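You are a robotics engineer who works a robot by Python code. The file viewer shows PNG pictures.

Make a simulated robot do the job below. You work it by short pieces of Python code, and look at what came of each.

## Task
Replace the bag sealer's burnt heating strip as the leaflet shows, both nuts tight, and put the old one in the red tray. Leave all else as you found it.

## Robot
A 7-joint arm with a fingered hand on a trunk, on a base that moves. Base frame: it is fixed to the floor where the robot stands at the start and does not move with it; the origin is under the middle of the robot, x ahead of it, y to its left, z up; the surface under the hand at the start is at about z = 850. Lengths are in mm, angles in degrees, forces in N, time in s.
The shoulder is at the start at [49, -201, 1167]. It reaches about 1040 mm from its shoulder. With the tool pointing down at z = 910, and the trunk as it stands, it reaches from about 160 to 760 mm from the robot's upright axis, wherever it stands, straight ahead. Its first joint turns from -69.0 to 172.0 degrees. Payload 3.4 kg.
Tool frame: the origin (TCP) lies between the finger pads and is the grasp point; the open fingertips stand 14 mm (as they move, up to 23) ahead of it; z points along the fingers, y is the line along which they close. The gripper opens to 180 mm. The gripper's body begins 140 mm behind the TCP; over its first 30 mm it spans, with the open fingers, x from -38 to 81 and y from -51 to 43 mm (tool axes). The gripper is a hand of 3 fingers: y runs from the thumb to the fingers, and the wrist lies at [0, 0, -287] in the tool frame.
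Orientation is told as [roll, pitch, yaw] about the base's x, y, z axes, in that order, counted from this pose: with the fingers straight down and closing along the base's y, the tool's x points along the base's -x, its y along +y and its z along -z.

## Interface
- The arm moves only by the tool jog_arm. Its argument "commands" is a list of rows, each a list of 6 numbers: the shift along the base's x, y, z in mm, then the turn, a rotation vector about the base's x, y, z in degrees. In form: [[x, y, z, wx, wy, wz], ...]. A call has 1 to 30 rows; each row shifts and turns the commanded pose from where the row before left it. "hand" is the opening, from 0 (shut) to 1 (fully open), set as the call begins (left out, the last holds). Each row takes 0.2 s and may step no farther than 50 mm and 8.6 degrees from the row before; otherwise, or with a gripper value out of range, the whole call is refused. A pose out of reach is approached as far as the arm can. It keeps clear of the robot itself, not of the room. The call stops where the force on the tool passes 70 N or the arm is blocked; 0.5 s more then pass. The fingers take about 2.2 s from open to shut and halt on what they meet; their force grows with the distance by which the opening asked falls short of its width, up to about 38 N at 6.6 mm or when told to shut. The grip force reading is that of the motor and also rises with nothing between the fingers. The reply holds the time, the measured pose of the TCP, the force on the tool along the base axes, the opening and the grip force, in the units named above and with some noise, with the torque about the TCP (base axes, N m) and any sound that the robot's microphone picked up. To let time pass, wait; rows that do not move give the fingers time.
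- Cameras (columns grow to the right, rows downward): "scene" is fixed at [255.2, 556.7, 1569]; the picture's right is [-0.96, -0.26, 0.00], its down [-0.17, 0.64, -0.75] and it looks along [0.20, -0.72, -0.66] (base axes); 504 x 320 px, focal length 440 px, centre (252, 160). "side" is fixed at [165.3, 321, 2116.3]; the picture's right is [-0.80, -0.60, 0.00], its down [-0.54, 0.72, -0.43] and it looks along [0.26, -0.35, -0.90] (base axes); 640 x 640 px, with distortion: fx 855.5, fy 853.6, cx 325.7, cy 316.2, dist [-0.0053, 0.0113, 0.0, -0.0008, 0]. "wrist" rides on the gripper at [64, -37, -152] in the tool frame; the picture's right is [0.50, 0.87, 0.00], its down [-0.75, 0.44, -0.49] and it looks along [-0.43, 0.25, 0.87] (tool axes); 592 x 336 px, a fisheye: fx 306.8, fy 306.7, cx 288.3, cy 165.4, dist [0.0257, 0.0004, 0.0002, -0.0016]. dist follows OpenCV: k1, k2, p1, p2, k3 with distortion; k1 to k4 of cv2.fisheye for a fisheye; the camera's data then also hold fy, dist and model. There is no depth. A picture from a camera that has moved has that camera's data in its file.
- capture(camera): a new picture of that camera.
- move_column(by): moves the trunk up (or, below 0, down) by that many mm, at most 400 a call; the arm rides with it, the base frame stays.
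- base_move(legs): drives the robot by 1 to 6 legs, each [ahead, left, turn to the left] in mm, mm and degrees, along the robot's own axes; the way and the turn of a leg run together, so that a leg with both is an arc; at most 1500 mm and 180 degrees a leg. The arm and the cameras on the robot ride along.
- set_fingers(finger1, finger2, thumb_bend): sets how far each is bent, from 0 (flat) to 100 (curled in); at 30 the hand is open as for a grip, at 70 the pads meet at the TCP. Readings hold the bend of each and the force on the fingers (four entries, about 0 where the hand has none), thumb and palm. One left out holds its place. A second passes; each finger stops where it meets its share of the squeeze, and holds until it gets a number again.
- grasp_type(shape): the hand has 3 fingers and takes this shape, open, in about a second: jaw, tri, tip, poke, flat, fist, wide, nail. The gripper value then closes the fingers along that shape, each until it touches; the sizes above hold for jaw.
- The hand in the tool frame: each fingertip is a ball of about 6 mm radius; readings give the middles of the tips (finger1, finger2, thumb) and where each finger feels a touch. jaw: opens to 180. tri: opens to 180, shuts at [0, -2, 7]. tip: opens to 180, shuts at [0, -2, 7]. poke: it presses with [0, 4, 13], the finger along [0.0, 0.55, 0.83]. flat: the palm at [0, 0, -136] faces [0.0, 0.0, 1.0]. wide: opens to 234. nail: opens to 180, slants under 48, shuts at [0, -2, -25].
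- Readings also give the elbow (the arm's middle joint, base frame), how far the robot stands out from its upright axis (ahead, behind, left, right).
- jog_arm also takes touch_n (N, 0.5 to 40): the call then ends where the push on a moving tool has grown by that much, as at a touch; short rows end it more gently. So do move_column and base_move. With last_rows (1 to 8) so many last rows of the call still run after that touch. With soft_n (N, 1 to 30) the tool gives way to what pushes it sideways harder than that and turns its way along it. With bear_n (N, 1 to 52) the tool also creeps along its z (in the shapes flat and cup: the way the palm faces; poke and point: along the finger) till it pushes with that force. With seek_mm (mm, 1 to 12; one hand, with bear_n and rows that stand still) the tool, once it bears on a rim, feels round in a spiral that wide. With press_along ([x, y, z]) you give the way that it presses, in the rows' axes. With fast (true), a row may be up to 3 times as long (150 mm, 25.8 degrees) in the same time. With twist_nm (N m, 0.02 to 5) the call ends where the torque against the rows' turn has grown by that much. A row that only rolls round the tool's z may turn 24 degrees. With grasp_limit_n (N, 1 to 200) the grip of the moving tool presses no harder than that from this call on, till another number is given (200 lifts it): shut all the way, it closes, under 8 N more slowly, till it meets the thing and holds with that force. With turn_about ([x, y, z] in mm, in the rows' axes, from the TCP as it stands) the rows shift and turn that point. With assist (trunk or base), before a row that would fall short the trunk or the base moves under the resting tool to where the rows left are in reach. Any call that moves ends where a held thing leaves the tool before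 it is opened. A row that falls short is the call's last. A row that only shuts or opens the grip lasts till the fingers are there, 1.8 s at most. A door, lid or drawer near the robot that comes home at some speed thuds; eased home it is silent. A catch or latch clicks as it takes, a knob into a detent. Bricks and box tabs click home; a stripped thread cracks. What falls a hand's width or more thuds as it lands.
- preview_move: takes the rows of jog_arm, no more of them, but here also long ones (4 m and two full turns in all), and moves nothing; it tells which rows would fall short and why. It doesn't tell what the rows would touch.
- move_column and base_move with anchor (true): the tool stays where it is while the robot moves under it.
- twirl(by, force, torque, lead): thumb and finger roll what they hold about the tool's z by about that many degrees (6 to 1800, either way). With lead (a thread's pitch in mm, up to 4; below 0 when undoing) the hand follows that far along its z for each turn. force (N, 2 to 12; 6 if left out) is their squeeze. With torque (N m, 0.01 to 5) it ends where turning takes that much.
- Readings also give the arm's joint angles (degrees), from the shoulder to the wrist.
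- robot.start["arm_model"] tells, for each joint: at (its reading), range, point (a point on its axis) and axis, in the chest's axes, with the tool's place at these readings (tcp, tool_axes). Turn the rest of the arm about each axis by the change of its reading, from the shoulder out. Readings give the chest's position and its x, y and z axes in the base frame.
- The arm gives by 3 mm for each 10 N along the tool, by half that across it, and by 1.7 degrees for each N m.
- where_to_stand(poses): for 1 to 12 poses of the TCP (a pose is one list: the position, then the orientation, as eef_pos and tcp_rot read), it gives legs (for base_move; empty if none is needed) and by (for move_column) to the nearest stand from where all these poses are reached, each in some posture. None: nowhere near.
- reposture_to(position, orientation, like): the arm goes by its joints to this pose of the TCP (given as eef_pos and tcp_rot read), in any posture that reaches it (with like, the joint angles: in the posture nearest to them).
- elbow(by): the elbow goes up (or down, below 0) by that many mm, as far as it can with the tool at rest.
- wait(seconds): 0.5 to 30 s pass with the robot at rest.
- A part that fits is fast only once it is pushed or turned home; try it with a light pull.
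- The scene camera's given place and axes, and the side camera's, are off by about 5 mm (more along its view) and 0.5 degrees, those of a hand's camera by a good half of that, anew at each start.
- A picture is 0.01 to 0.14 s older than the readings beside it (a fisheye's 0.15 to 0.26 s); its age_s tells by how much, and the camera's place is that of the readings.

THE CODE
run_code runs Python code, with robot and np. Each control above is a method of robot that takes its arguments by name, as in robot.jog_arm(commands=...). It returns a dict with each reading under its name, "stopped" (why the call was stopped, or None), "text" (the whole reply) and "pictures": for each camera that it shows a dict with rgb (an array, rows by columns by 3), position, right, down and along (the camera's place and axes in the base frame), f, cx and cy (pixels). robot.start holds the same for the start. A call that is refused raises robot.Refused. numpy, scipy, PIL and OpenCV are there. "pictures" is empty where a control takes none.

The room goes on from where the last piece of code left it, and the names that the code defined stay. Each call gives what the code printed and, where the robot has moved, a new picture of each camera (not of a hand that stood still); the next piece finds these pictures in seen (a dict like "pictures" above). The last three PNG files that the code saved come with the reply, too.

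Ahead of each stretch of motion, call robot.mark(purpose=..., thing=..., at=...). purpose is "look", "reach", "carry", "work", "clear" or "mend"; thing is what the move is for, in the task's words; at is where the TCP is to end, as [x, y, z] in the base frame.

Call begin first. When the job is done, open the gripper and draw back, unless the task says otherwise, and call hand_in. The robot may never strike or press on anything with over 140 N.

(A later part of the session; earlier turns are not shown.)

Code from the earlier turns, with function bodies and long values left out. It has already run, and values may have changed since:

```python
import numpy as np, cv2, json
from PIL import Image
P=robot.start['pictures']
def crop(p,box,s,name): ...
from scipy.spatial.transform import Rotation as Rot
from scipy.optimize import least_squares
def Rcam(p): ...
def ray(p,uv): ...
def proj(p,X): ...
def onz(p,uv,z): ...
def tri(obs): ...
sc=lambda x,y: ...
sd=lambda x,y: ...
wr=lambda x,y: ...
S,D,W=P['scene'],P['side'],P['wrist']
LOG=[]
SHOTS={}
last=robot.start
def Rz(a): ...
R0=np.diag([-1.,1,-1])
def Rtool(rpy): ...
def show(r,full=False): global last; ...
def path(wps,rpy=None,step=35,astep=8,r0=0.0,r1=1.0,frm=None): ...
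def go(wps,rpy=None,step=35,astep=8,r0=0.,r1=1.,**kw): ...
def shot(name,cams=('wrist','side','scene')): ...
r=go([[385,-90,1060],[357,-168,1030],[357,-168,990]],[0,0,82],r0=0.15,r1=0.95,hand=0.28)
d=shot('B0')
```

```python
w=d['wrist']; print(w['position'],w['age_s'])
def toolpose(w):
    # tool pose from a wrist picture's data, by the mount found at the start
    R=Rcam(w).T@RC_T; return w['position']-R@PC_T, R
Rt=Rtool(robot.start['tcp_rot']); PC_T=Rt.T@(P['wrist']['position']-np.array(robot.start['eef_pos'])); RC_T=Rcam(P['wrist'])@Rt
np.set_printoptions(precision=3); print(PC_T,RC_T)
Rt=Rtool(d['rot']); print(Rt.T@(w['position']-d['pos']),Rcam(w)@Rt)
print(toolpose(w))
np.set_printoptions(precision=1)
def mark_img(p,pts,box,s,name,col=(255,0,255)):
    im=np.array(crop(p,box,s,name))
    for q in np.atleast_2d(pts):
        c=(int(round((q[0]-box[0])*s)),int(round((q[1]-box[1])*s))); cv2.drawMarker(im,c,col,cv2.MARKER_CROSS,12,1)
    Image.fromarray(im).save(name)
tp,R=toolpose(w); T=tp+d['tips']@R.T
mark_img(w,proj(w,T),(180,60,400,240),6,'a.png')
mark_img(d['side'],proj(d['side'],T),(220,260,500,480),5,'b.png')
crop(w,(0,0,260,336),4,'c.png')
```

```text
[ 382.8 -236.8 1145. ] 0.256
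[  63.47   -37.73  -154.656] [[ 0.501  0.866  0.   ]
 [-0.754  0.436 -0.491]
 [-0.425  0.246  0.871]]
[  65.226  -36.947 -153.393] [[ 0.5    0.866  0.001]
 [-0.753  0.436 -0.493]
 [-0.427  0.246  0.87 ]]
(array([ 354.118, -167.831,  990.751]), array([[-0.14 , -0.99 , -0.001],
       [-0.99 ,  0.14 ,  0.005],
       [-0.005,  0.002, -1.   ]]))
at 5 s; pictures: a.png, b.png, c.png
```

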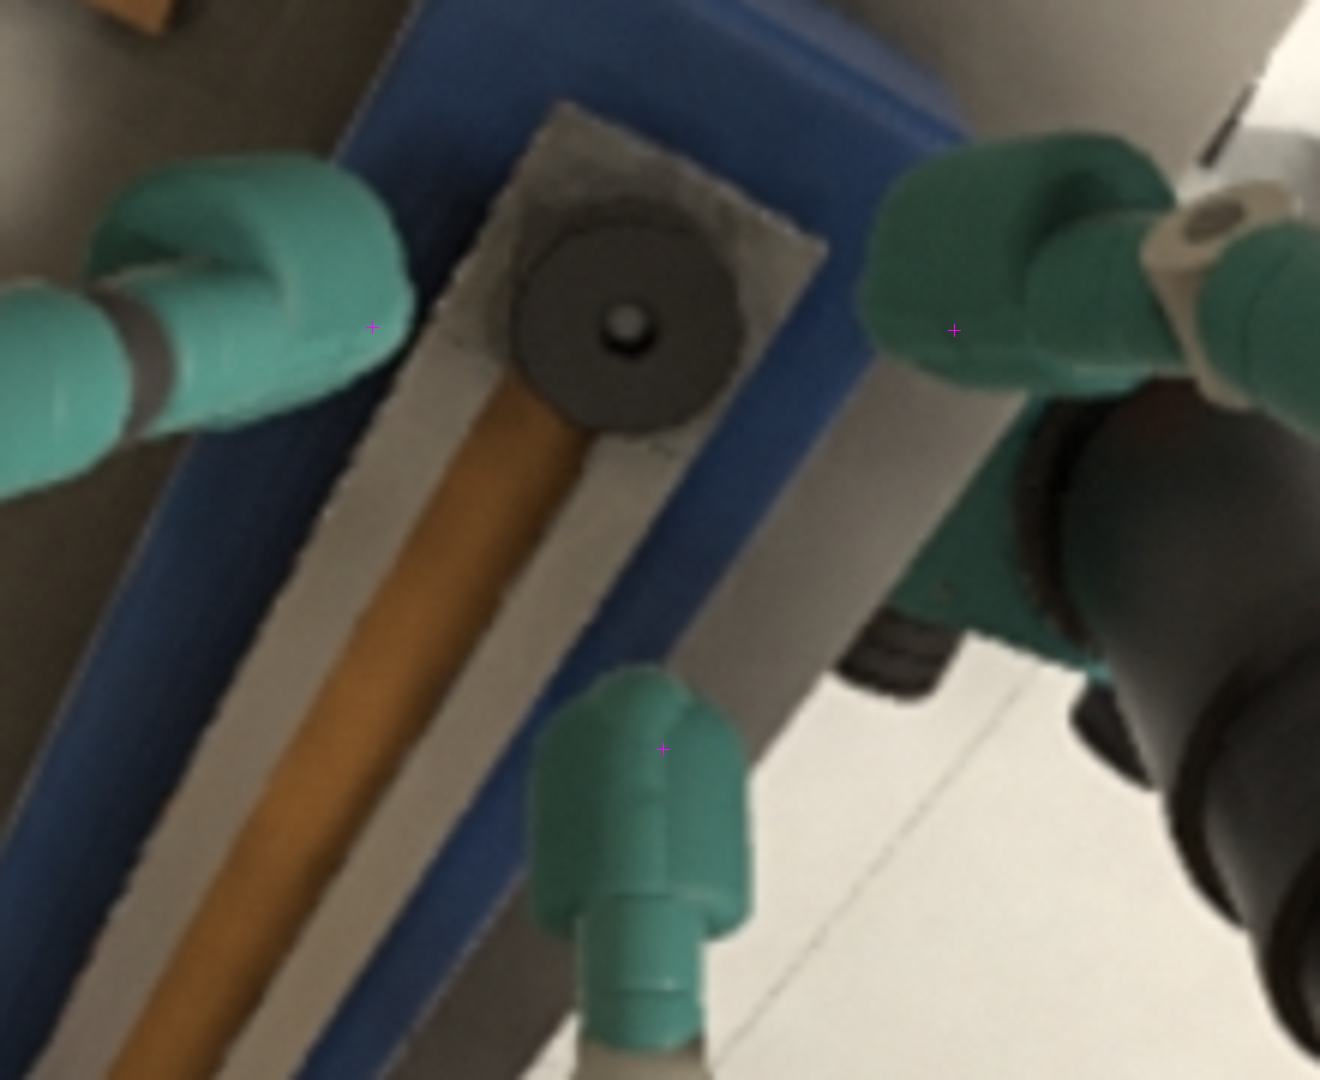

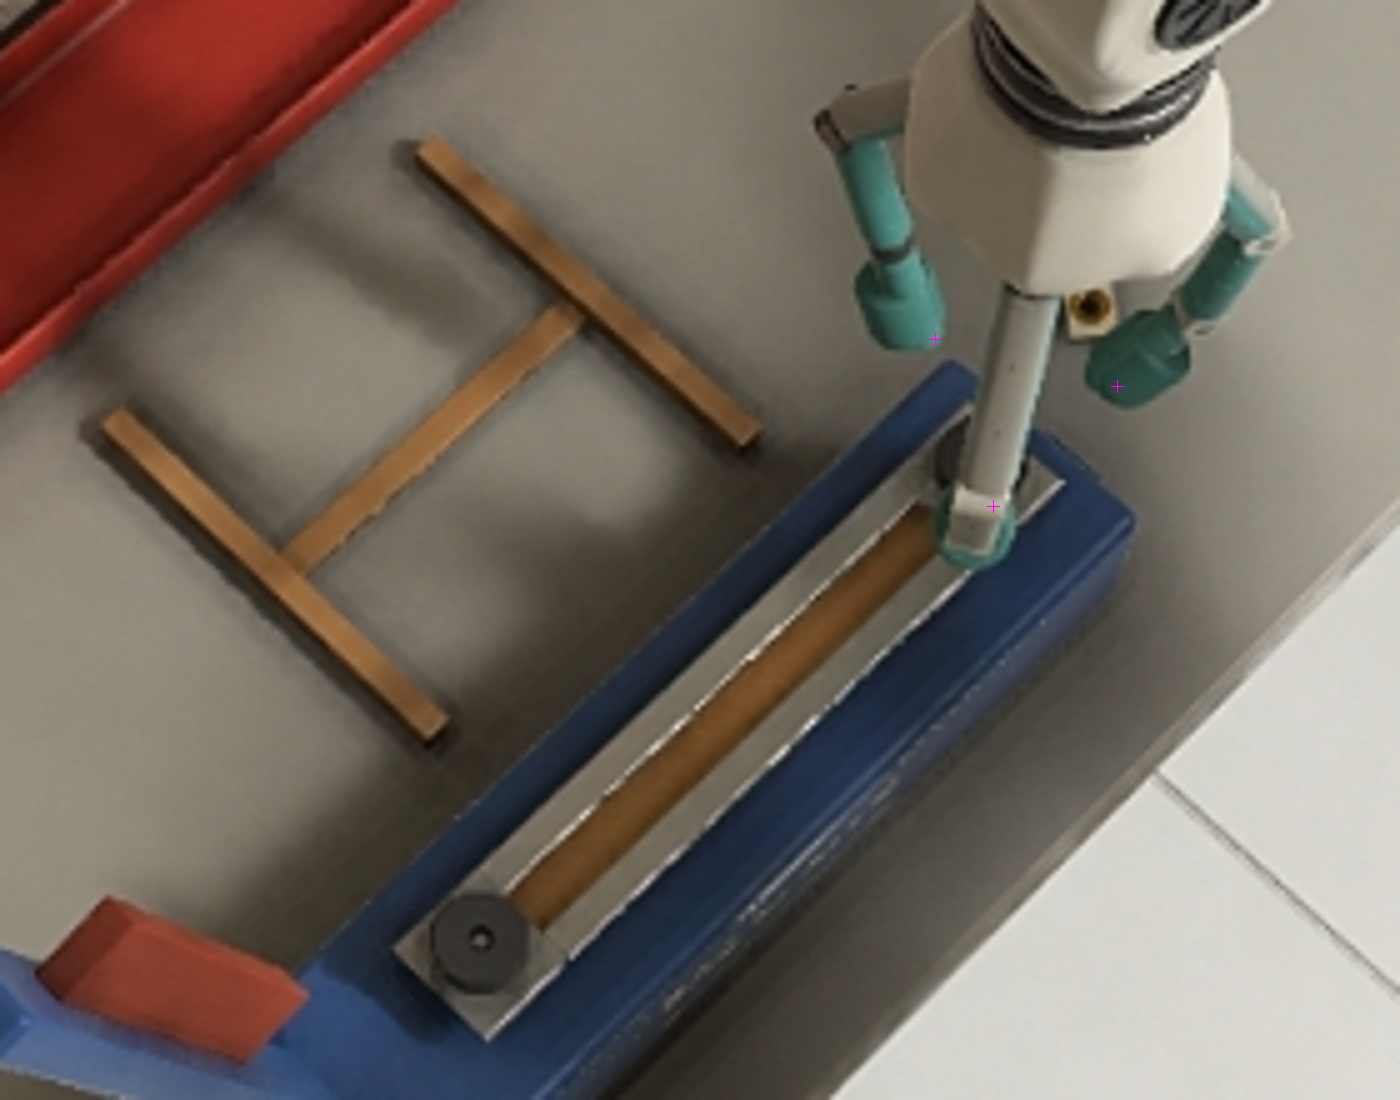

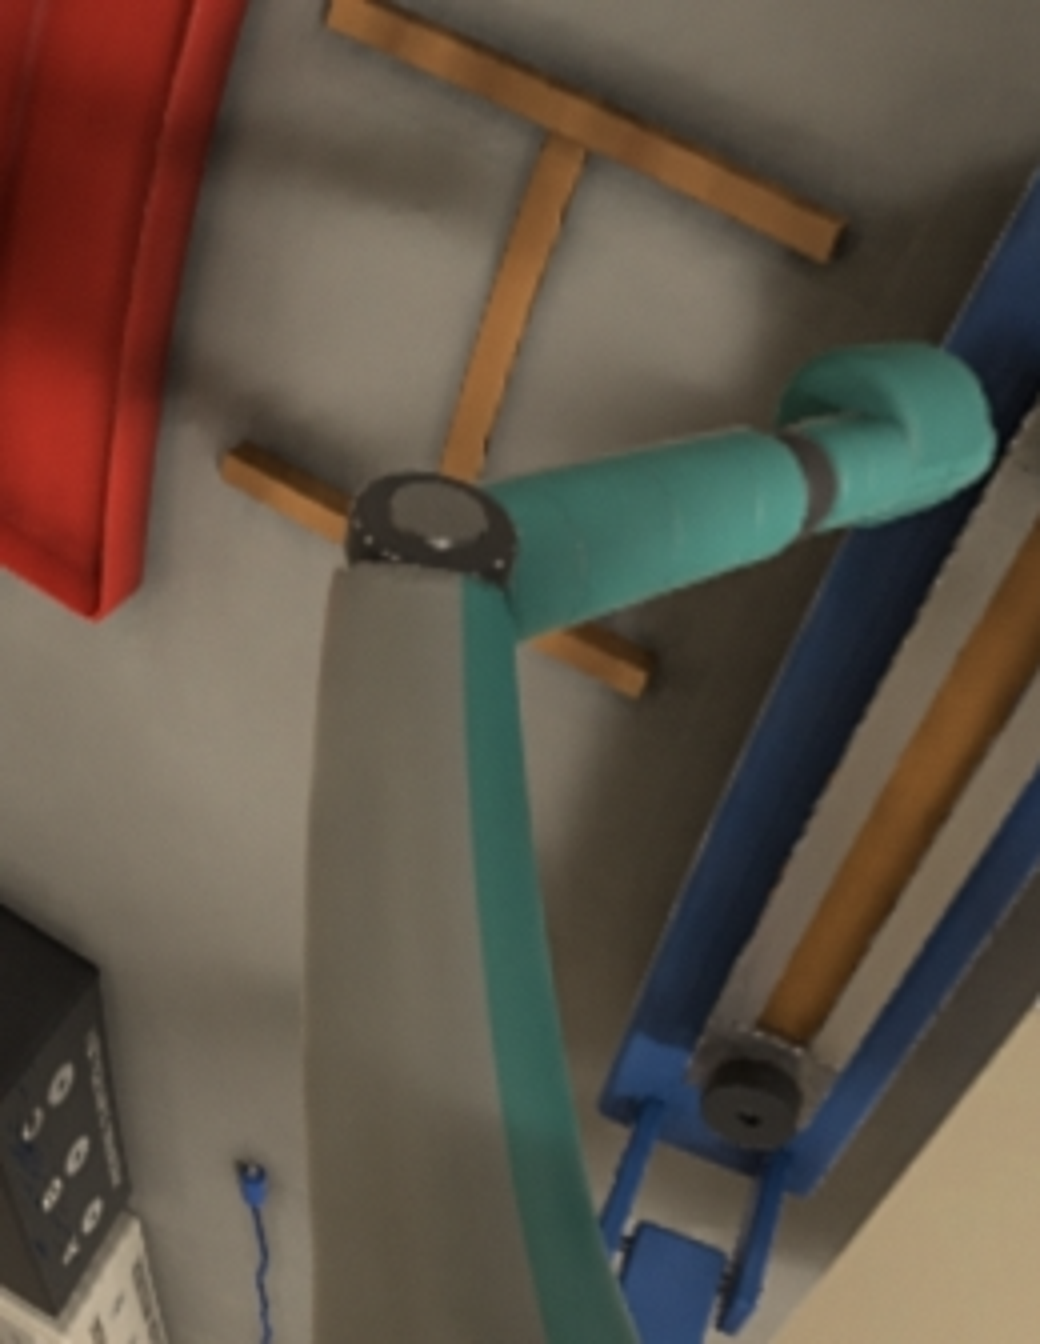

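```python
print(d['r'].keys())
CAL={'wrist':np.zeros(6),'side':np.zeros(6),'scene':np.zeros(6)}
def kind(p): return {'fisheye':'wrist','radial':'side'}.get(p.get('model'),'scene')
def cal(p,c=None):
    c=(CAL if c is None else c)[kind(p)]
    R=Rcam(p); q=dict(p); q['position']=np.array(p['position'])+R.T@c[:3]
    R2=Rot.from_rotvec(c[3:],degrees=True).as_matrix()@R
    q['right'],q['down'],q['along']=R2; return q
W0=P['wrist']; W1=d['wrist']
s5=lambda x,y:(x/5+220,y/5+260); w6=lambda x,y:(x/6+180,y/6+60); w4=lambda x,y:(x/4,y/4)
OBS=[('nutA',S,sc(649,738),.5),('nutA',D,s5(481,940),.4),('nutA',W0,wr(833,222),.5),('nutA',W1,w4(749,1118),.7),
('nutB',S,sc(873,335),.5),('nutB',D,sd(907,647),.4),('nutB',W1,w6(628,329),.5),
('fAn',S,sc(686,825),.8),('fAn',D,s5(488,1040),.5),('fAn',W0,wr(928,203),.5),
('fAf',D,s5(393,950),.5),('fAf',W0,wr(833,312),.5),('fAf',W1,w4(690,1078),1.5),
('fBn',D,s5(1064,482),.5),('fBn',W1,w6(828,243),.5),('fBn',S,sc(933,350),1),
('fBf',W1,w6(562,100),.5),('fBf',D,sd(897,603),1),
('rAn',D,s5(439,727),.6),('rAn',W0,wr(517,262),.7),('rAn',W1,w4(643,682),.7),
('rAf',D,s5(111,414),.6),('rAf',W0,wr(297,605),.7),('rAf',W1,w4(228,461),.7),('rAf',S,sc(150,590),.7),
('rBn',D,s5(750,437),.6),('rBn',W1,w4(834,244),.7),('rBn',W0,wr(163,20),.7),('rBn',S,sc(664,466),.7),
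('rBf',D,s5(425,144),.6),('rBf',W1,w4(336,8),1),
('boltA',S,sc(518,1143),.5),('boltA',D,sd(317,1281),.5)]
# things with known places (fingertips): (X, picture, uv, sigma)
KN=[(T[1],W1,w6(641,725),1.0)]
PRI={}
def ba(verbose=True):
    names=sorted({o[0] for o in OBS}); x0=[]
    for n in names:
        ob=[(cal(p),uv) for m,p,uv,s in OBS if m==n]
        x0.append(PRI[n][0] if n in PRI else tri(ob)[0])
    x0=np.r_[CAL['wrist'],CAL['side'],CAL['scene'],np.ravel(x0)]
    def f(x):
        c={'wrist':x[:6],'side':x[6:12],'scene':x[12:18]}; X=dict(zip(names,x[18:].reshape(-1,3))); cache={}
        def cp(p):
            if id(p) not in cache: cache[id(p)]=cal(p,c)
            return cache[id(p)]
        r=[(proj(cp(p),X[n])-uv)/s for n,p,uv,s in OBS]+[(proj(cp(p),Y)-uv)/s for Y,p,uv,s in KN]
        r+=[(X[n]-v)/np.array(s) for n,(v,s) in PRI.items() if n in X]
        r+=[x[:6]/[2,2,2.5,.3,.3,.3],x[6:12]/[4,4,8,.4,.4,.4],x[12:18]/[4,4,8,.4,.4,.4]]
        return np.concatenate(r)
    o=least_squares(f,x0,loss='soft_l1',f_scale=2); x=o.x
    CAL.update(wrist=x[:6],side=x[6:12],scene=x[12:18]); X=dict(zip(names,x[18:].reshape(-1,3)))
    sg=np.sqrt(np.diag(np.linalg.inv(o.jac.T@o.jac)))[18:].reshape(-1,3)
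    if verbose:
        print({k:v.round(2).tolist() for k,v in CAL.items()},'cost',o.cost)
        for n,s_ in zip(names,sg): print(n,X[n],s_,[ (proj(cal(p),X[n])-uv).round(1).tolist() for m,p,uv,s in OBS if m==n])
        print('known',[(proj(cal(p),Y)-uv).round(1).tolist() for Y,p,uv,s in KN])
    return X
X=ba()
mark_img(w,proj(cal(w),T),(180,60,400,240),6,'a.png')
```

```text
dict_keys(['stopped', 'text', 'taken', 'pictures'])
{'wrist': [2.1, 1.46, -3.29, 0.13, -0.02, -0.11], 'side': [-0.3, 0.02, 6.8, 0.05, -0.21, 0.07], 'scene': [-0.67, -0.99, -4.8, -0.06, 0.01, 0.07]} cost 8.119066873488642
boltA [400.3 136.  861.5] [1.4 1.9 4.8] [[0.2, 0.0], [-0.1, -0.1]]
fAf [406.8  54.  931. ] [0.8 1.1 2.7] [[0.0, 0.2], [-0.1, -0.1], [-1.7, 0.3]]
fAn [370.   59.3 932.8] [0.9 1.1 2.7] [[-0.8, -0.2], [-0.5, -0.1], [0.1, -0.5]]
fBf [ 371.4 -186.1  930.4] [0.7 0.9 3.4] [[0.0, 0.0], [-0.3, -0.1]]
fBn [ 334.4 -181.5  930.5] [0.9 0.8 2.5] [[-0.2, -0.1], [0.1, 0.0], [0.2, 0.2]]
nutA [385.5  40.1 946.8] [0.7 1.  2.2] [[-0.0, -0.1], [0.2, 0.0], [0.1, 0.2], [-0.0, -0.2]]
nutB [ 355.2 -167.   946. ] [0.8 0.8 2.3] [[0.2, -0.0], [-0.0, 0.0], [-0.1, -0.0]]
rAf [599.4 -47.3 863.7] [1.1 0.9 3. ] [[0.1, 0.5], [-0.9, -0.2], [-0.1, 0.2], [-0.4, 0.3]]
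rAn [452.2 -26.4 864.6] [0.7 0.9 2.8] [[0.2, -0.1], [0.2, 0.5], [0.2, -0.0]]
rBf [ 578.5 -184.7  864.5] [1.5 0.9 3.6] [[0.0, 0.0], [-0.0, -0.0]]
rBn [ 431.8 -163.4  864.4] [0.7 0.7 2.9] [[0.4, -0.2], [-0.1, -0.1], [0.4, 0.3], [0.1, -0.2]]
known [[0.3, 0.7]]
at 5 s; pictures: a.png
```

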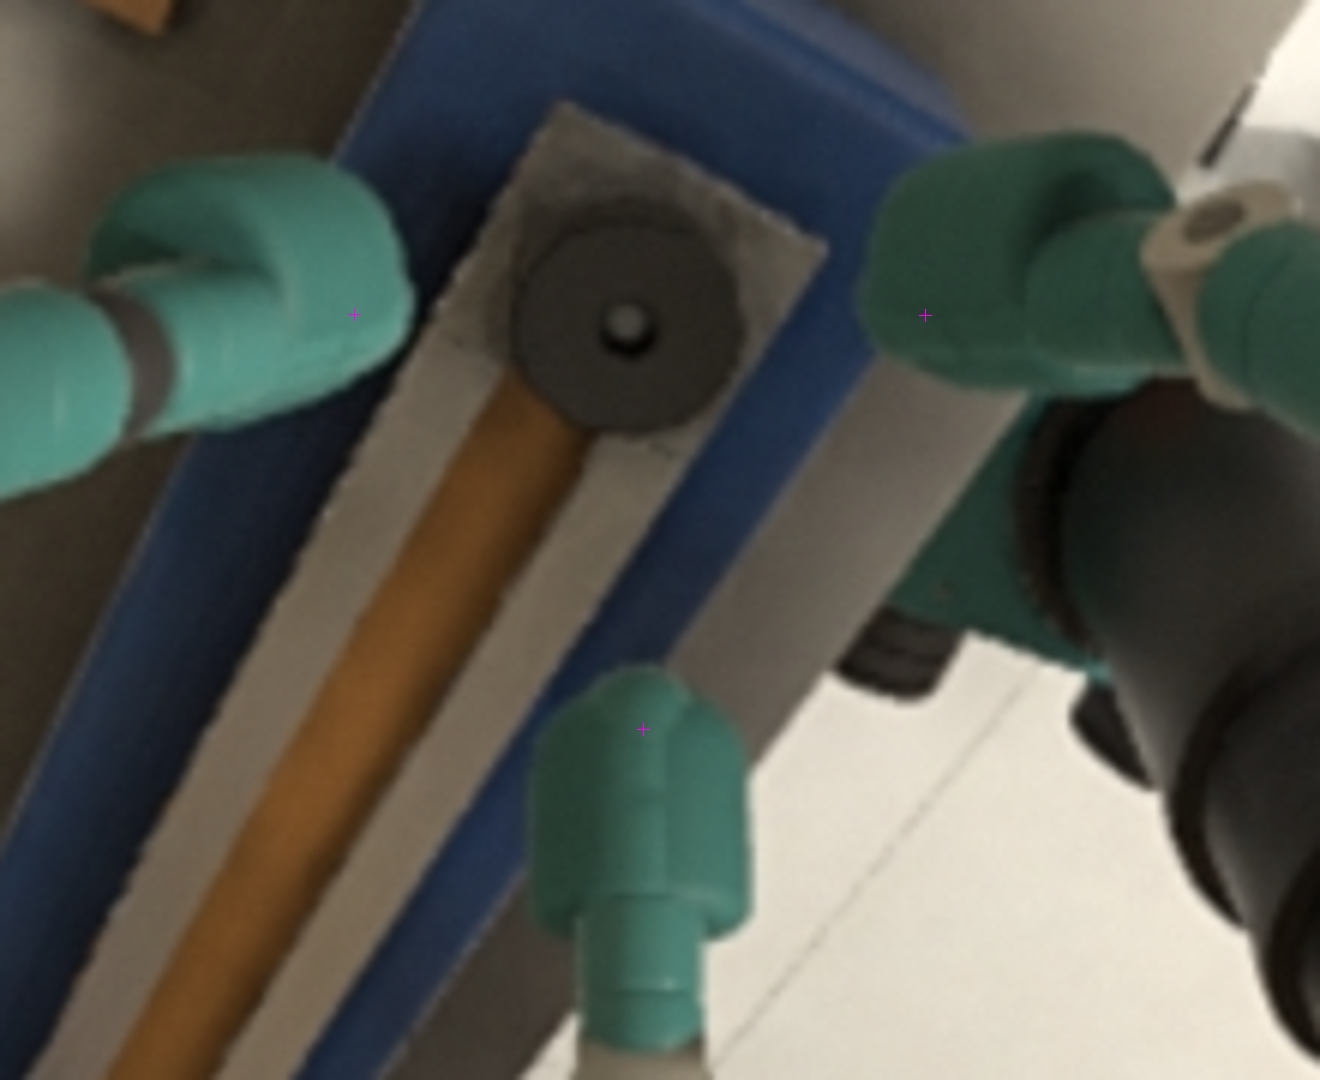

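```python
def rel(dv,n=1,rv=(0,0,0)): return [list(np.r_[np.array(dv,float)/n,np.array(rv,float)/n].round(3))]*n
Z=[[0,0,0,0,0,0]]
robot.mark(purpose='reach',thing='far nut',at=[355,-167,947])
r=show(robot.jog_arm(commands=path([[355.2,-167,947.5]],step=12),hand=0.22,touch_n=4))
print(r['text'])
d=shot('B1'); crop(d['wrist'],(180,60,400,240),6,'a.png'); print(toolpose(d['wrist'])[0])
```

```text
t 7.6 pos [356.3, -167.5, 948.4] rot [0.1, -0.2, 82.0] F [0.2, 0.6, 0.8] T [0.04, 0.02, 0.0] w 38.1 gf 0.1 ff [0.1, 0.0, 0.0, 0.0, 0.1, 0.1] stop None
    {"joints allow a turn about the tool's z of": [90.0, -250.0]}
time_s: 7.6
eef_pos: [356.3, -167.5, 948.4]
tcp_rot: [0.1, -0.2, 82.0]
force: [0.2, 0.6, 0.8]
ft_torque: [0.04, 0.02, 0.0]
width: 38.1
gripper_force: 0.1
shape: tip
bend: [61.0, 61.0, 62.0]
finger forces: [0.1, 0.0, 0.0, 0.0, 0.1, 0.1]
fingertips: [[21.1, 13.4, 6.8], [-21.8, 13.7, 7.1], [-0.3, -25.8, 8.3]]
joint angles: [101.2, 57.7, -83.5, 129.6, -80.7, 96.7, 80.7]
elbow: [280.0, -511.1, 1190.1]
joints allow a turn about the tool's z of: [90.0, -250.0]
trunk travel left (down, up): [-275.0, 267.0]
robot x, y, heading: [1.4, -0.4, -0.0]
stands out: [466.0, 255.0, 238.0, 585.0]
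chest position: [32.9, -5.9, 1167.3]
chest axes: [[0.9949, 0.0005, -0.1009], [0.0, 1.0, 0.0045], [0.1009, -0.0045, 0.9949]]
[ 355.6 -168.6  947.5]
at 8 s; pictures: scene, wrist, side, a.png
```

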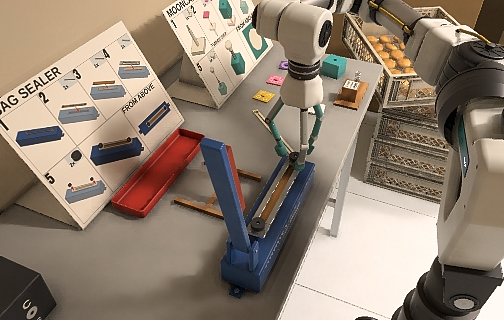

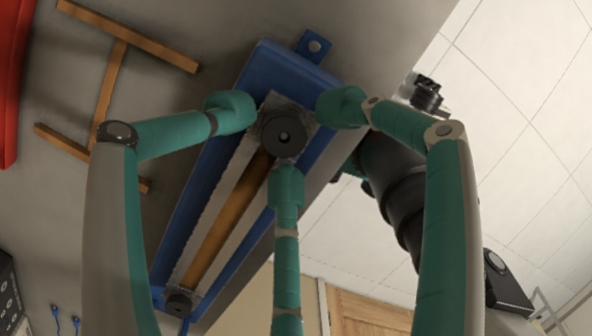

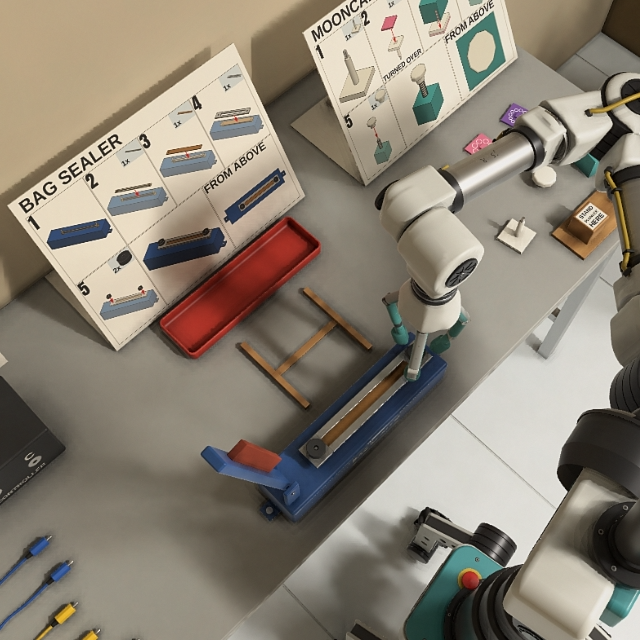

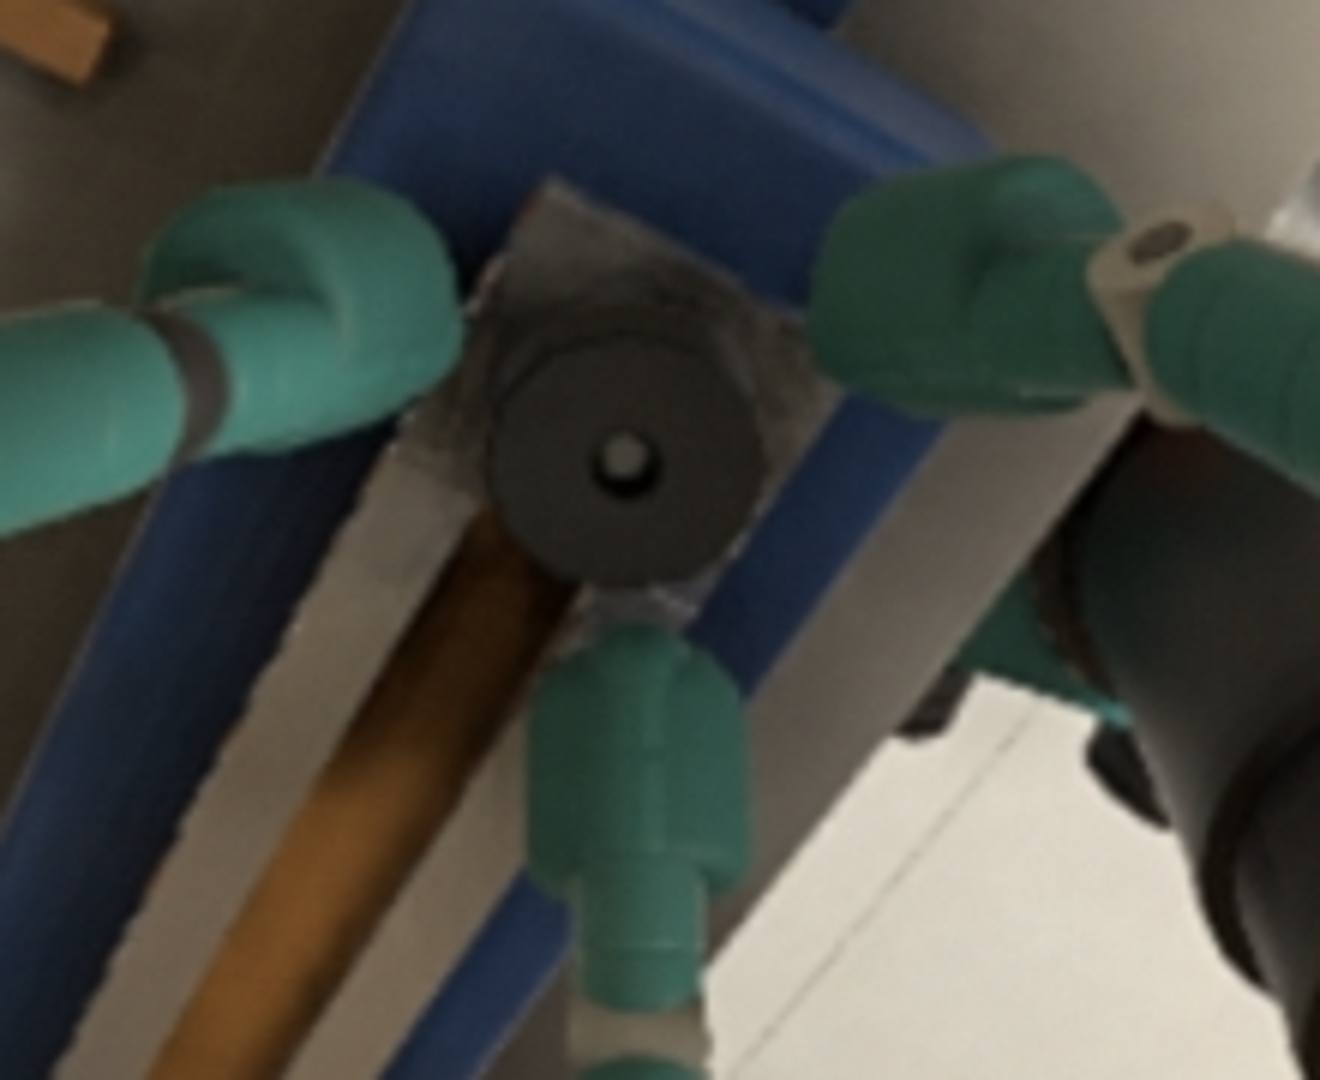

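```python
np.set_printoptions(precision=2)
for i in range(4):
    w=robot.capture(camera='wrist')['pictures']['wrist']; Rt=Rtool(d['rot']); print(w['position'],Rt.T@(w['position']-d['pos']),w['along'].tolist())
W2=d['wrist']
OBS+=[('nutB',W2,w6(626,463),.5),('fBf',W2,w6(552,176),.5)]
X=ba()
print(onz(cal(W2),w6(626,463),946))
```

```text
[ 383.8 -237.6 1101.8] [  65.05  -36.72 -153.69] [-0.1821, 0.4604, -0.8688]
[ 383.8 -237.6 1101.8] [  65.05  -36.72 -153.69] [-0.1821, 0.4604, -0.8688]
[ 383.8 -237.6 1101.8] [  65.05  -36.72 -153.69] [-0.1821, 0.4604, -0.8688]
[ 383.8 -237.6 1101.8] [  65.05  -36.72 -153.69] [-0.1821, 0.4604, -0.8688]
{'wrist': [2.34, 2.46, -2.65, -0.13, -0.09, -0.13], 'side': [-0.26, 0.82, 6.28, 0.06, -0.2, 0.05], 'scene': [-0.25, -0.28, -3.19, 0.03, 0.03, 0.03]} cost 36.00361232562612
boltA [400.01 136.87 860.2 ] [1.37 1.82 4.75] [[0.2, 0.1], [-0.1, -0.1]]
fAf [406.55  54.59 929.24] [0.81 1.02 2.66] [[0.0, 0.2], [-0.1, -0.1], [-2.0, 0.3]]
fAn [369.56  59.93 931.1 ] [0.85 1.08 2.66] [[-0.7, -0.2], [-0.5, -0.1], [0.1, -0.5]]
fBf [ 371.71 -187.    923.31] [0.71 0.99 3.32] [[-0.2, -3.5], [-0.6, 0.5], [0.2, 1.1]]
fBn [ 333.71 -181.2   928.82] [0.91 0.8  2.41] [[0.0, 0.0], [-0.0, -0.0], [0.5, -0.1]]
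nutA [385.14  40.7  944.99] [0.7  0.96 2.1 ] [[0.0, -0.1], [0.2, 0.1], [0.1, 0.2], [-0.2, -0.3]]
nutB [ 355.47 -167.69  941.54] [0.74 0.87 2.12] [[0.0, 0.3], [-0.2, -0.0], [-0.7, -3.3], [0.7, 1.2]]
rAf [599.43 -46.94 861.76] [1.09 0.87 2.86] [[0.1, 0.4], [-0.9, 0.0], [0.1, 0.2], [-0.5, 0.2]]
rAn [451.87 -26.   862.59] [0.74 0.9  2.67] [[0.4, -0.2], [0.2, 0.6], [0.2, -0.1]]
rBf [ 578.63 -184.54  862.83] [1.57 0.96 3.53] [[-0.1, -0.2], [0.3, 0.2]]
rBn [ 431.54 -163.39  862.33] [0.67 0.68 2.81] [[0.5, -0.2], [-0.0, -0.1], [0.8, 0.6], [0.2, -0.4]]
known [[-0.4, 0.6]]
[ 356.81 -170.15  946.  ]
at 8 s; pictures: none, as the robot has not moved
```

```python
def shift(a,b,box):
    A=cv2.cvtColor(a['rgb'][box[1]:box[3],box[0]:box[2]],cv2.COLOR_RGB2GRAY).astype(np.float32)
    B=cv2.cvtColor(b['rgb'][box[1]:box[3],box[0]:box[2]],cv2.COLOR_RGB2GRAY).astype(np.float32)
    M=np.eye(2,3,dtype=np.float32); _,M=cv2.findTransformECC(A,B,M,cv2.MOTION_TRANSLATION); return M[:,2]
print(shift(W2,w,(264,112,306,160)),shift(W2,w,(280,20,340,70)),shift(W2,seen['wrist'],(264,112,306,160)), seen['wrist']['position'],W2['position'])
crop(w,(180,60,400,240),6,'a.png')
```

```text
[-0.03 -0.01] [0.01 0.  ] [-0.01  0.01] [ 383.8 -237.6 1101.8] [ 383.8 -237.6 1101.8]
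at 8 s; pictures: a.png
```

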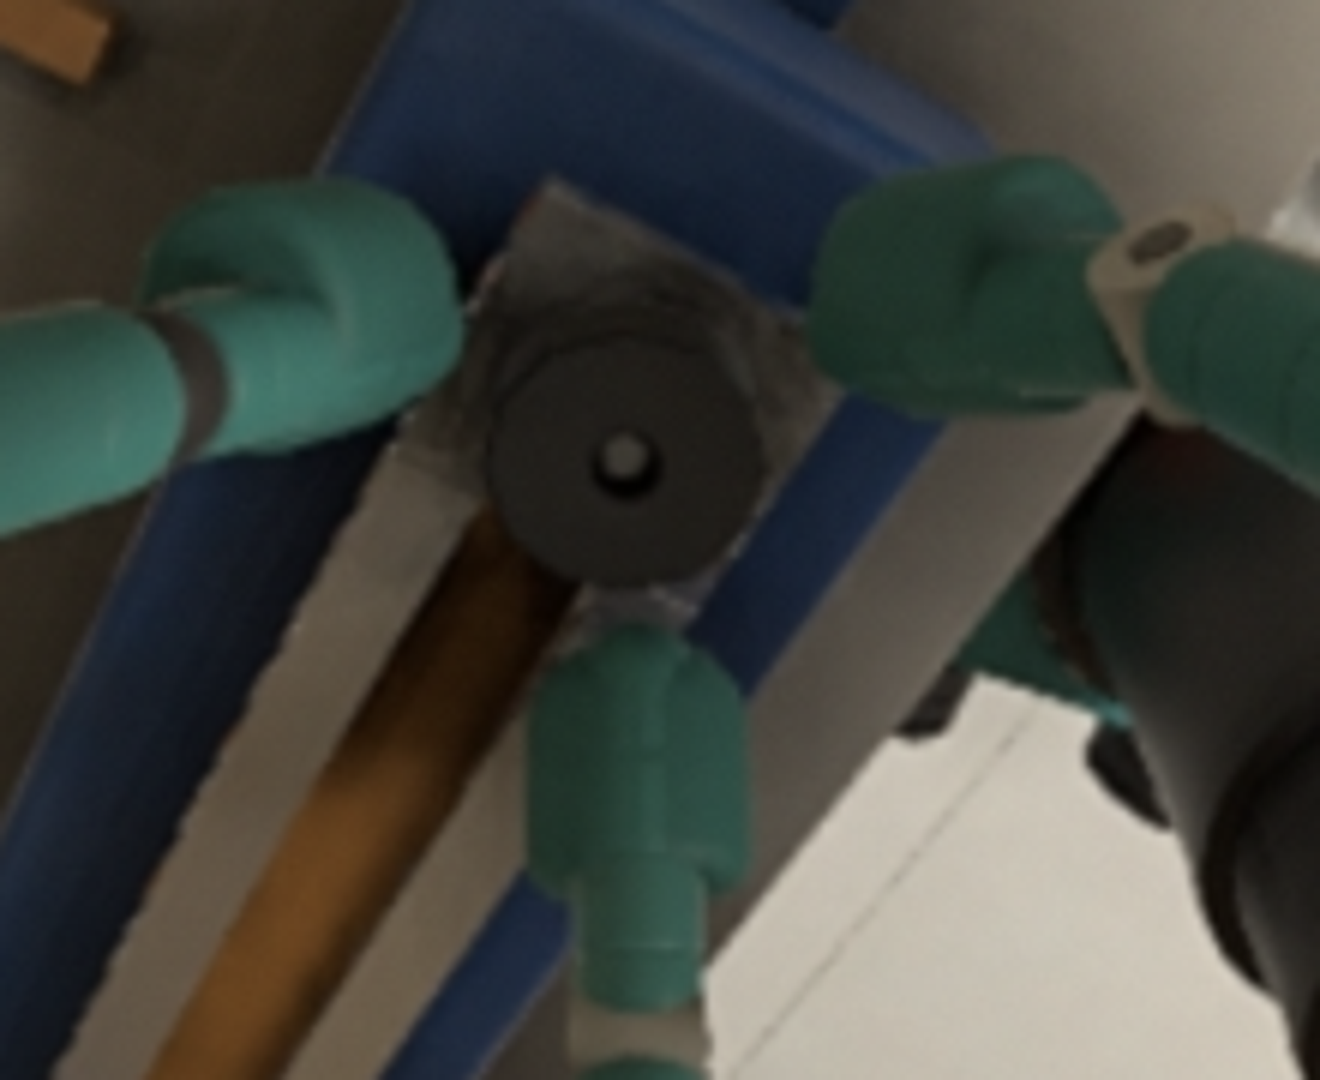

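```python
show(robot.wait(seconds=0.5))
d=shot('B2'); W3=d['wrist']; print(W3['position'],shift(W2,W3,(264,112,306,160)))
crop(W3,(180,60,400,240),6,'a.png')
```

```text
t 8.1 pos [356.3, -167.4, 948.2] rot [0.1, -0.3, 82.0] F [-0.1, 0.2, 0.3] T [-0.04, -0.01, -0.01] w 38.1 gf 0.0 ff [0.0, 0.0, 0.1, 0.0, 0.0, 0.0] stop None
    {'mean force': [-0.29, 0.18, -0.19]}
[ 383.8 -237.5 1101.6] [1.09 2.15]
at 8 s; pictures: scene, wrist, side, a.png
```

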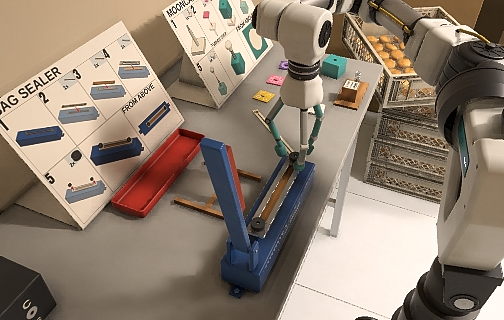

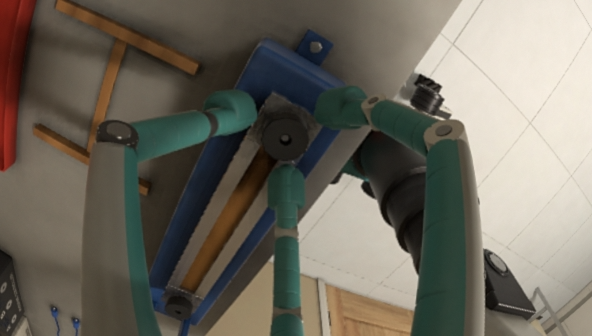

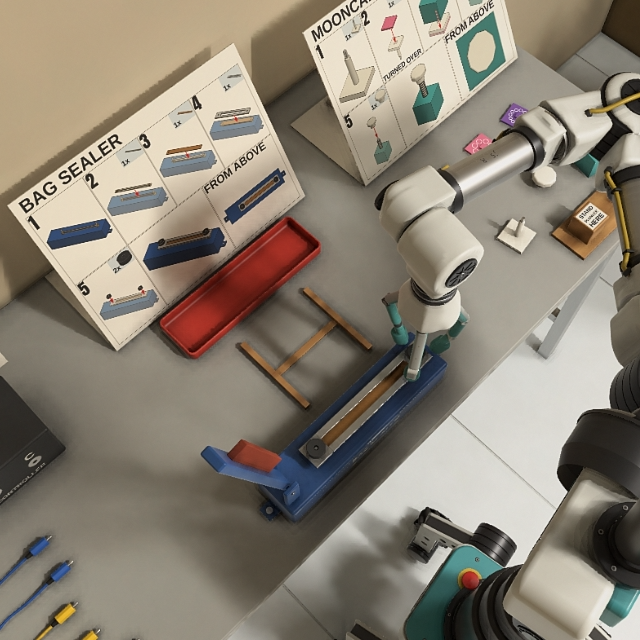

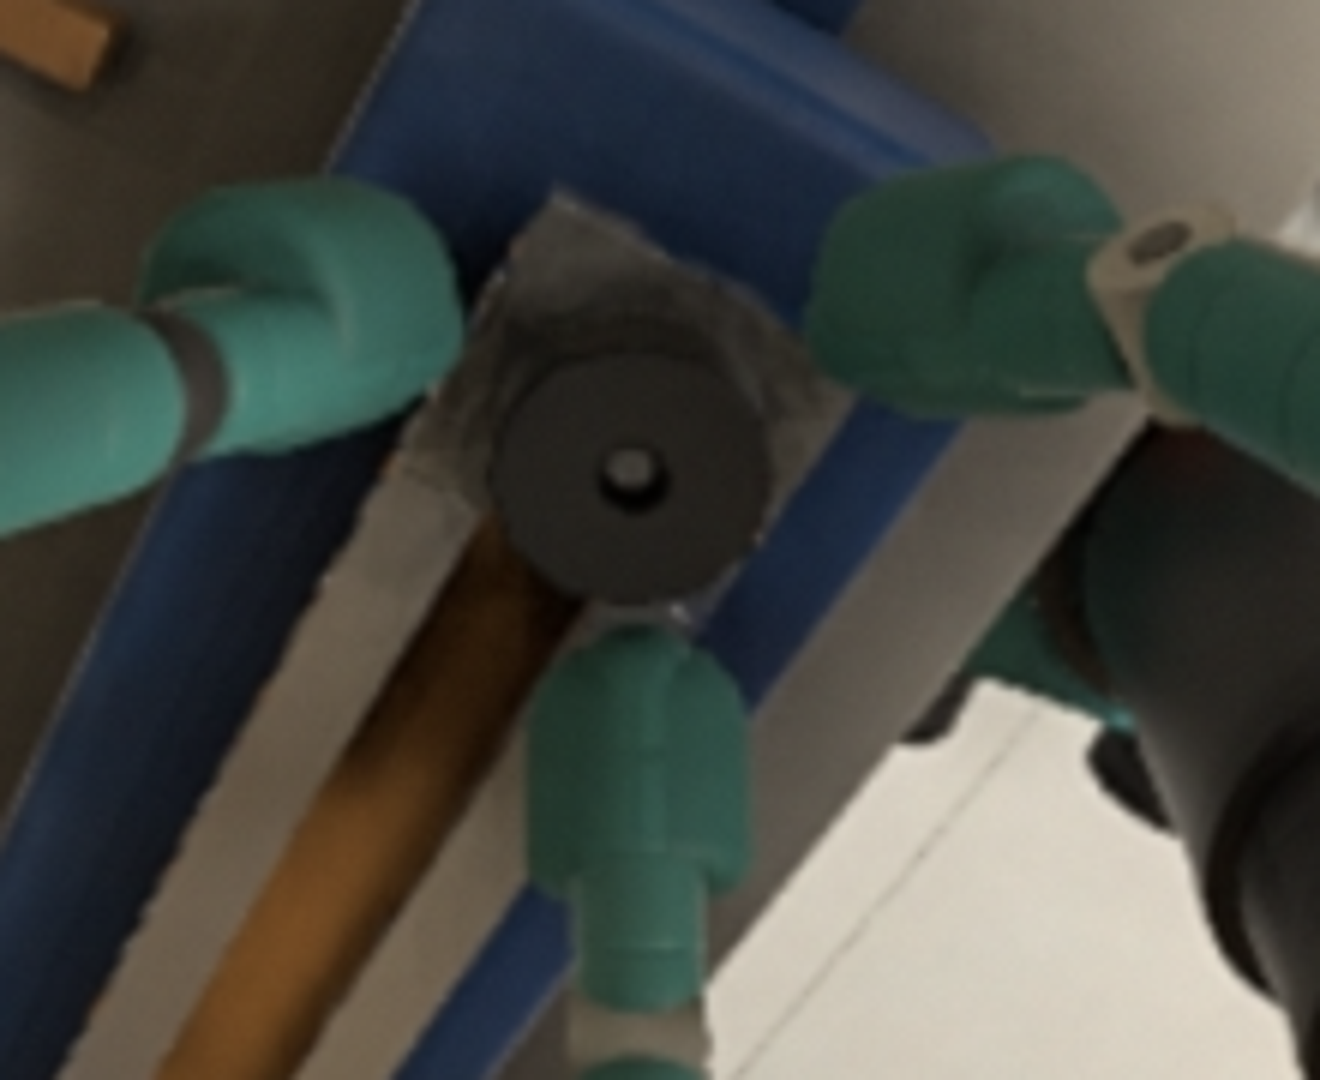

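```python
Rt=Rtool(d['rot']); PC_T=np.array([65.1,-36.8,-153.5]); print(Rt.T@(W3['position']-d['pos']))
WT=dict(W3); WT['position']=PC_T; WT['right'],WT['down'],WT['along']=RC_T   # the wrist camera in the tool frame
OBS=[o for o in OBS if o[1] is not W2]+[('nutB',W3,w6(633,477),.5),('fBf',W3,w6(560,186),.6),('nutA',W3,(178.5,306.5),1.2)]
KN=[(np.array([-26.9,16.1,7.0]),WT,w6(641,725),1.0),(np.array([-21.8,13.7,7.1]),WT,w6(639,679),1.0)]
NU={id(W1):[2,2,4],id(W0):[.7,.7,.7]}
def ba(verbose=True):
    names=sorted({o[0] for o in OBS}); x0=[]
    for n in names:
        ob=[(cal(p),uv) for m,p,uv,s in OBS if m==n]
        x0.append(PRI[n][0] if n in PRI else tri(ob)[0])
    ids=list({id(o[1]):1 for o in OBS if kind(o[1])=='wrist'}); N=len(names)*3
    x0=np.r_[CAL['wrist'],CAL['side'],CAL['scene'],np.ravel(x0),np.zeros(3*len(ids))]
    def parts(x):
        c={'wrist':x[:6],'side':x[6:12],'scene':x[12:18]}; X=dict(zip(names,x[18:18+N].reshape(-1,3))); cache={}
        nu=dict(zip(ids,x[18+N:].reshape(-1,3)))
        def cp(p):
            if id(p) not in cache:
                q=cal(p,c); q['position']=q['position']+nu.get(id(p),0); cache[id(p)]=q
            return cache[id(p)]
        return X,nu,cp
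    def f(x):
        X,nu,cp=parts(x)
        r=[(proj(cp(p),X[n])-uv)/s for n,p,uv,s in OBS]+[(proj(cp(p),Y)-uv)/s for Y,p,uv,s in KN]
        r+=[(X[n]-v)/np.array(s) for n,(v,s) in PRI.items() if n in X]
        r+=[nu[i]/np.array(NU.get(i,[.3,.3,.3])) for i in ids]
        r+=[x[:6]/[2,2,2.5,.3,.3,.3],x[6:12]/[4,4,8,.4,.4,.4],x[12:18]/[4,4,8,.4,.4,.4]]
        return np.concatenate(r)
    o=least_squares(f,x0,loss='soft_l1',f_scale=2); x=o.x
    CAL.update(wrist=x[:6],side=x[6:12],scene=x[12:18]); X,nu,cp=parts(x)
    sg=np.sqrt(np.diag(np.linalg.inv(o.jac.T@o.jac)))[18:18+N].reshape(-1,3)
    if verbose:
        print({k:v.round(2).tolist() for k,v in CAL.items()},'cost',round(o.cost,1),'nu',[v.round(1).tolist() for v in nu.values()])
        for n,s_ in zip(names,sg): print(n,X[n].round(1),s_.round(1),[ (proj(cp(p),X[n])-uv).round(1).tolist() for m,p,uv,s in OBS if m==n])
        print('known',[(proj(cal(p),Y)-uv).round(1).tolist() for Y,p,uv,s in KN])
    return X
X=ba()
```

```text
[  64.79  -36.72 -153.81]
{'wrist': [1.04, 2.84, -3.92, 0.18, -0.01, -0.1], 'side': [-0.77, 0.02, 5.68, 0.01, -0.18, 0.05], 'scene': [-1.42, -0.54, -6.12, -0.1, 0.06, 0.04]} cost 15.3 nu [[-0.3, 0.1, -0.2], [0.8, -1.9, -1.5], [0.0, 0.0, 0.1]]
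boltA [402.  136.  860.3] [1.4 2.  4.8] [[0.2, 0.0], [-0.1, -0.1]]
fAf [408.3  53.9 930.6] [0.9 1.3 2.8] [[0.0, 0.1], [-0.0, -0.1], [-1.8, 0.2]]
fAn [371.3  59.3 932.2] [0.9 1.3 2.7] [[-0.7, -0.2], [-0.5, -0.1], [0.1, -0.5]]
fBf [ 372.6 -186.6  929.3] [0.7 1.1 3.3] [[0.4, -0.2], [-0.2, 0.1], [-0.4, 0.2]]
fBn [ 335.8 -181.9  930. ] [0.9 1.1 2.5] [[-0.1, -0.1], [0.1, 0.0], [0.2, 0.3]]
nutA [387.1  40.  945.6] [0.7 1.2 2.3] [[-0.1, 0.0], [0.2, 0.1], [-0.1, 0.3], [0.0, -0.9], [0.6, 3.8]]
nutB [ 356.6 -167.2  945.8] [0.7 1.  2.2] [[0.2, -0.1], [-0.1, -0.0], [-0.2, 0.4], [0.1, -0.3]]
rAf [601.3 -47.5 863.4] [1.3 1.1 3. ] [[0.1, 0.4], [-0.6, -0.3], [-0.3, 0.1], [-0.3, 0.3]]
rAn [453.7 -26.6 864.2] [0.9 1.2 2.8] [[0.3, -0.2], [0.3, 0.4], [0.1, -0.1]]
rBf [ 580.2 -185.1  864. ] [1.7 1.2 3.7] [[0.0, 0.1], [-0.1, -0.1]]
rBn [ 433.3 -163.9  864.2] [0.8 1.  2.9] [[0.5, -0.2], [-0.2, -0.1], [0.7, 0.3], [0.2, -0.3]]
known [[-0.5, 0.4], [0.5, 0.5]]
at 8 s; pictures: none, as the robot has not moved
```

```python
robot.mark(purpose='work',thing='far nut: unscrew',at=[356.5,-167.3,950])
r=show(robot.twirl(by=-360,force=10,lead=-1.0),True)
d=shot('B3'); crop(d['wrist'],(180,60,400,240),6,'a.png')
```

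```text
time_s: 32.9
eef_pos: [355.8, -166.7, 947.9]
tcp_rot: [-0.1, 0.5, -98.2]
force: [-0.5, -0.3, -0.3]
mean force: [-0.46, -0.16, 0.24]
ft_torque: [-0.03, -0.02, 0.01]
width: 29.7
gripper_force: 0.1
shape: tip
bend: [63.0, 64.0, 63.0]
finger forces: [0.0, 0.1, 0.1, 0.1, 0.1, 0.0]
fingertips: [[18.1, 9.7, 6.9], [-17.7, 10.9, 6.3], [-0.3, -21.8, 6.9]]
joint angles: [84.6, 54.7, -64.4, 129.5, -84.3, 106.6, -97.6]
elbow: [293.7, -498.5, 1135.3]
trunk travel left (down, up): [-273.0, 269.0]
robot x, y, heading: [1.4, -0.4, -0.0]
stands out: [467.0, 255.0, 238.0, 581.0]
chest position: [33.0, -4.5, 1167.1]
chest axes: [[0.995, 0.0004, -0.1], [0.0, 1.0, 0.0045], [0.1, -0.0044, 0.995]]
fingers rolled: -360.0
strokes: 3
at 33 s; pictures: scene, wrist, side, a.png
```

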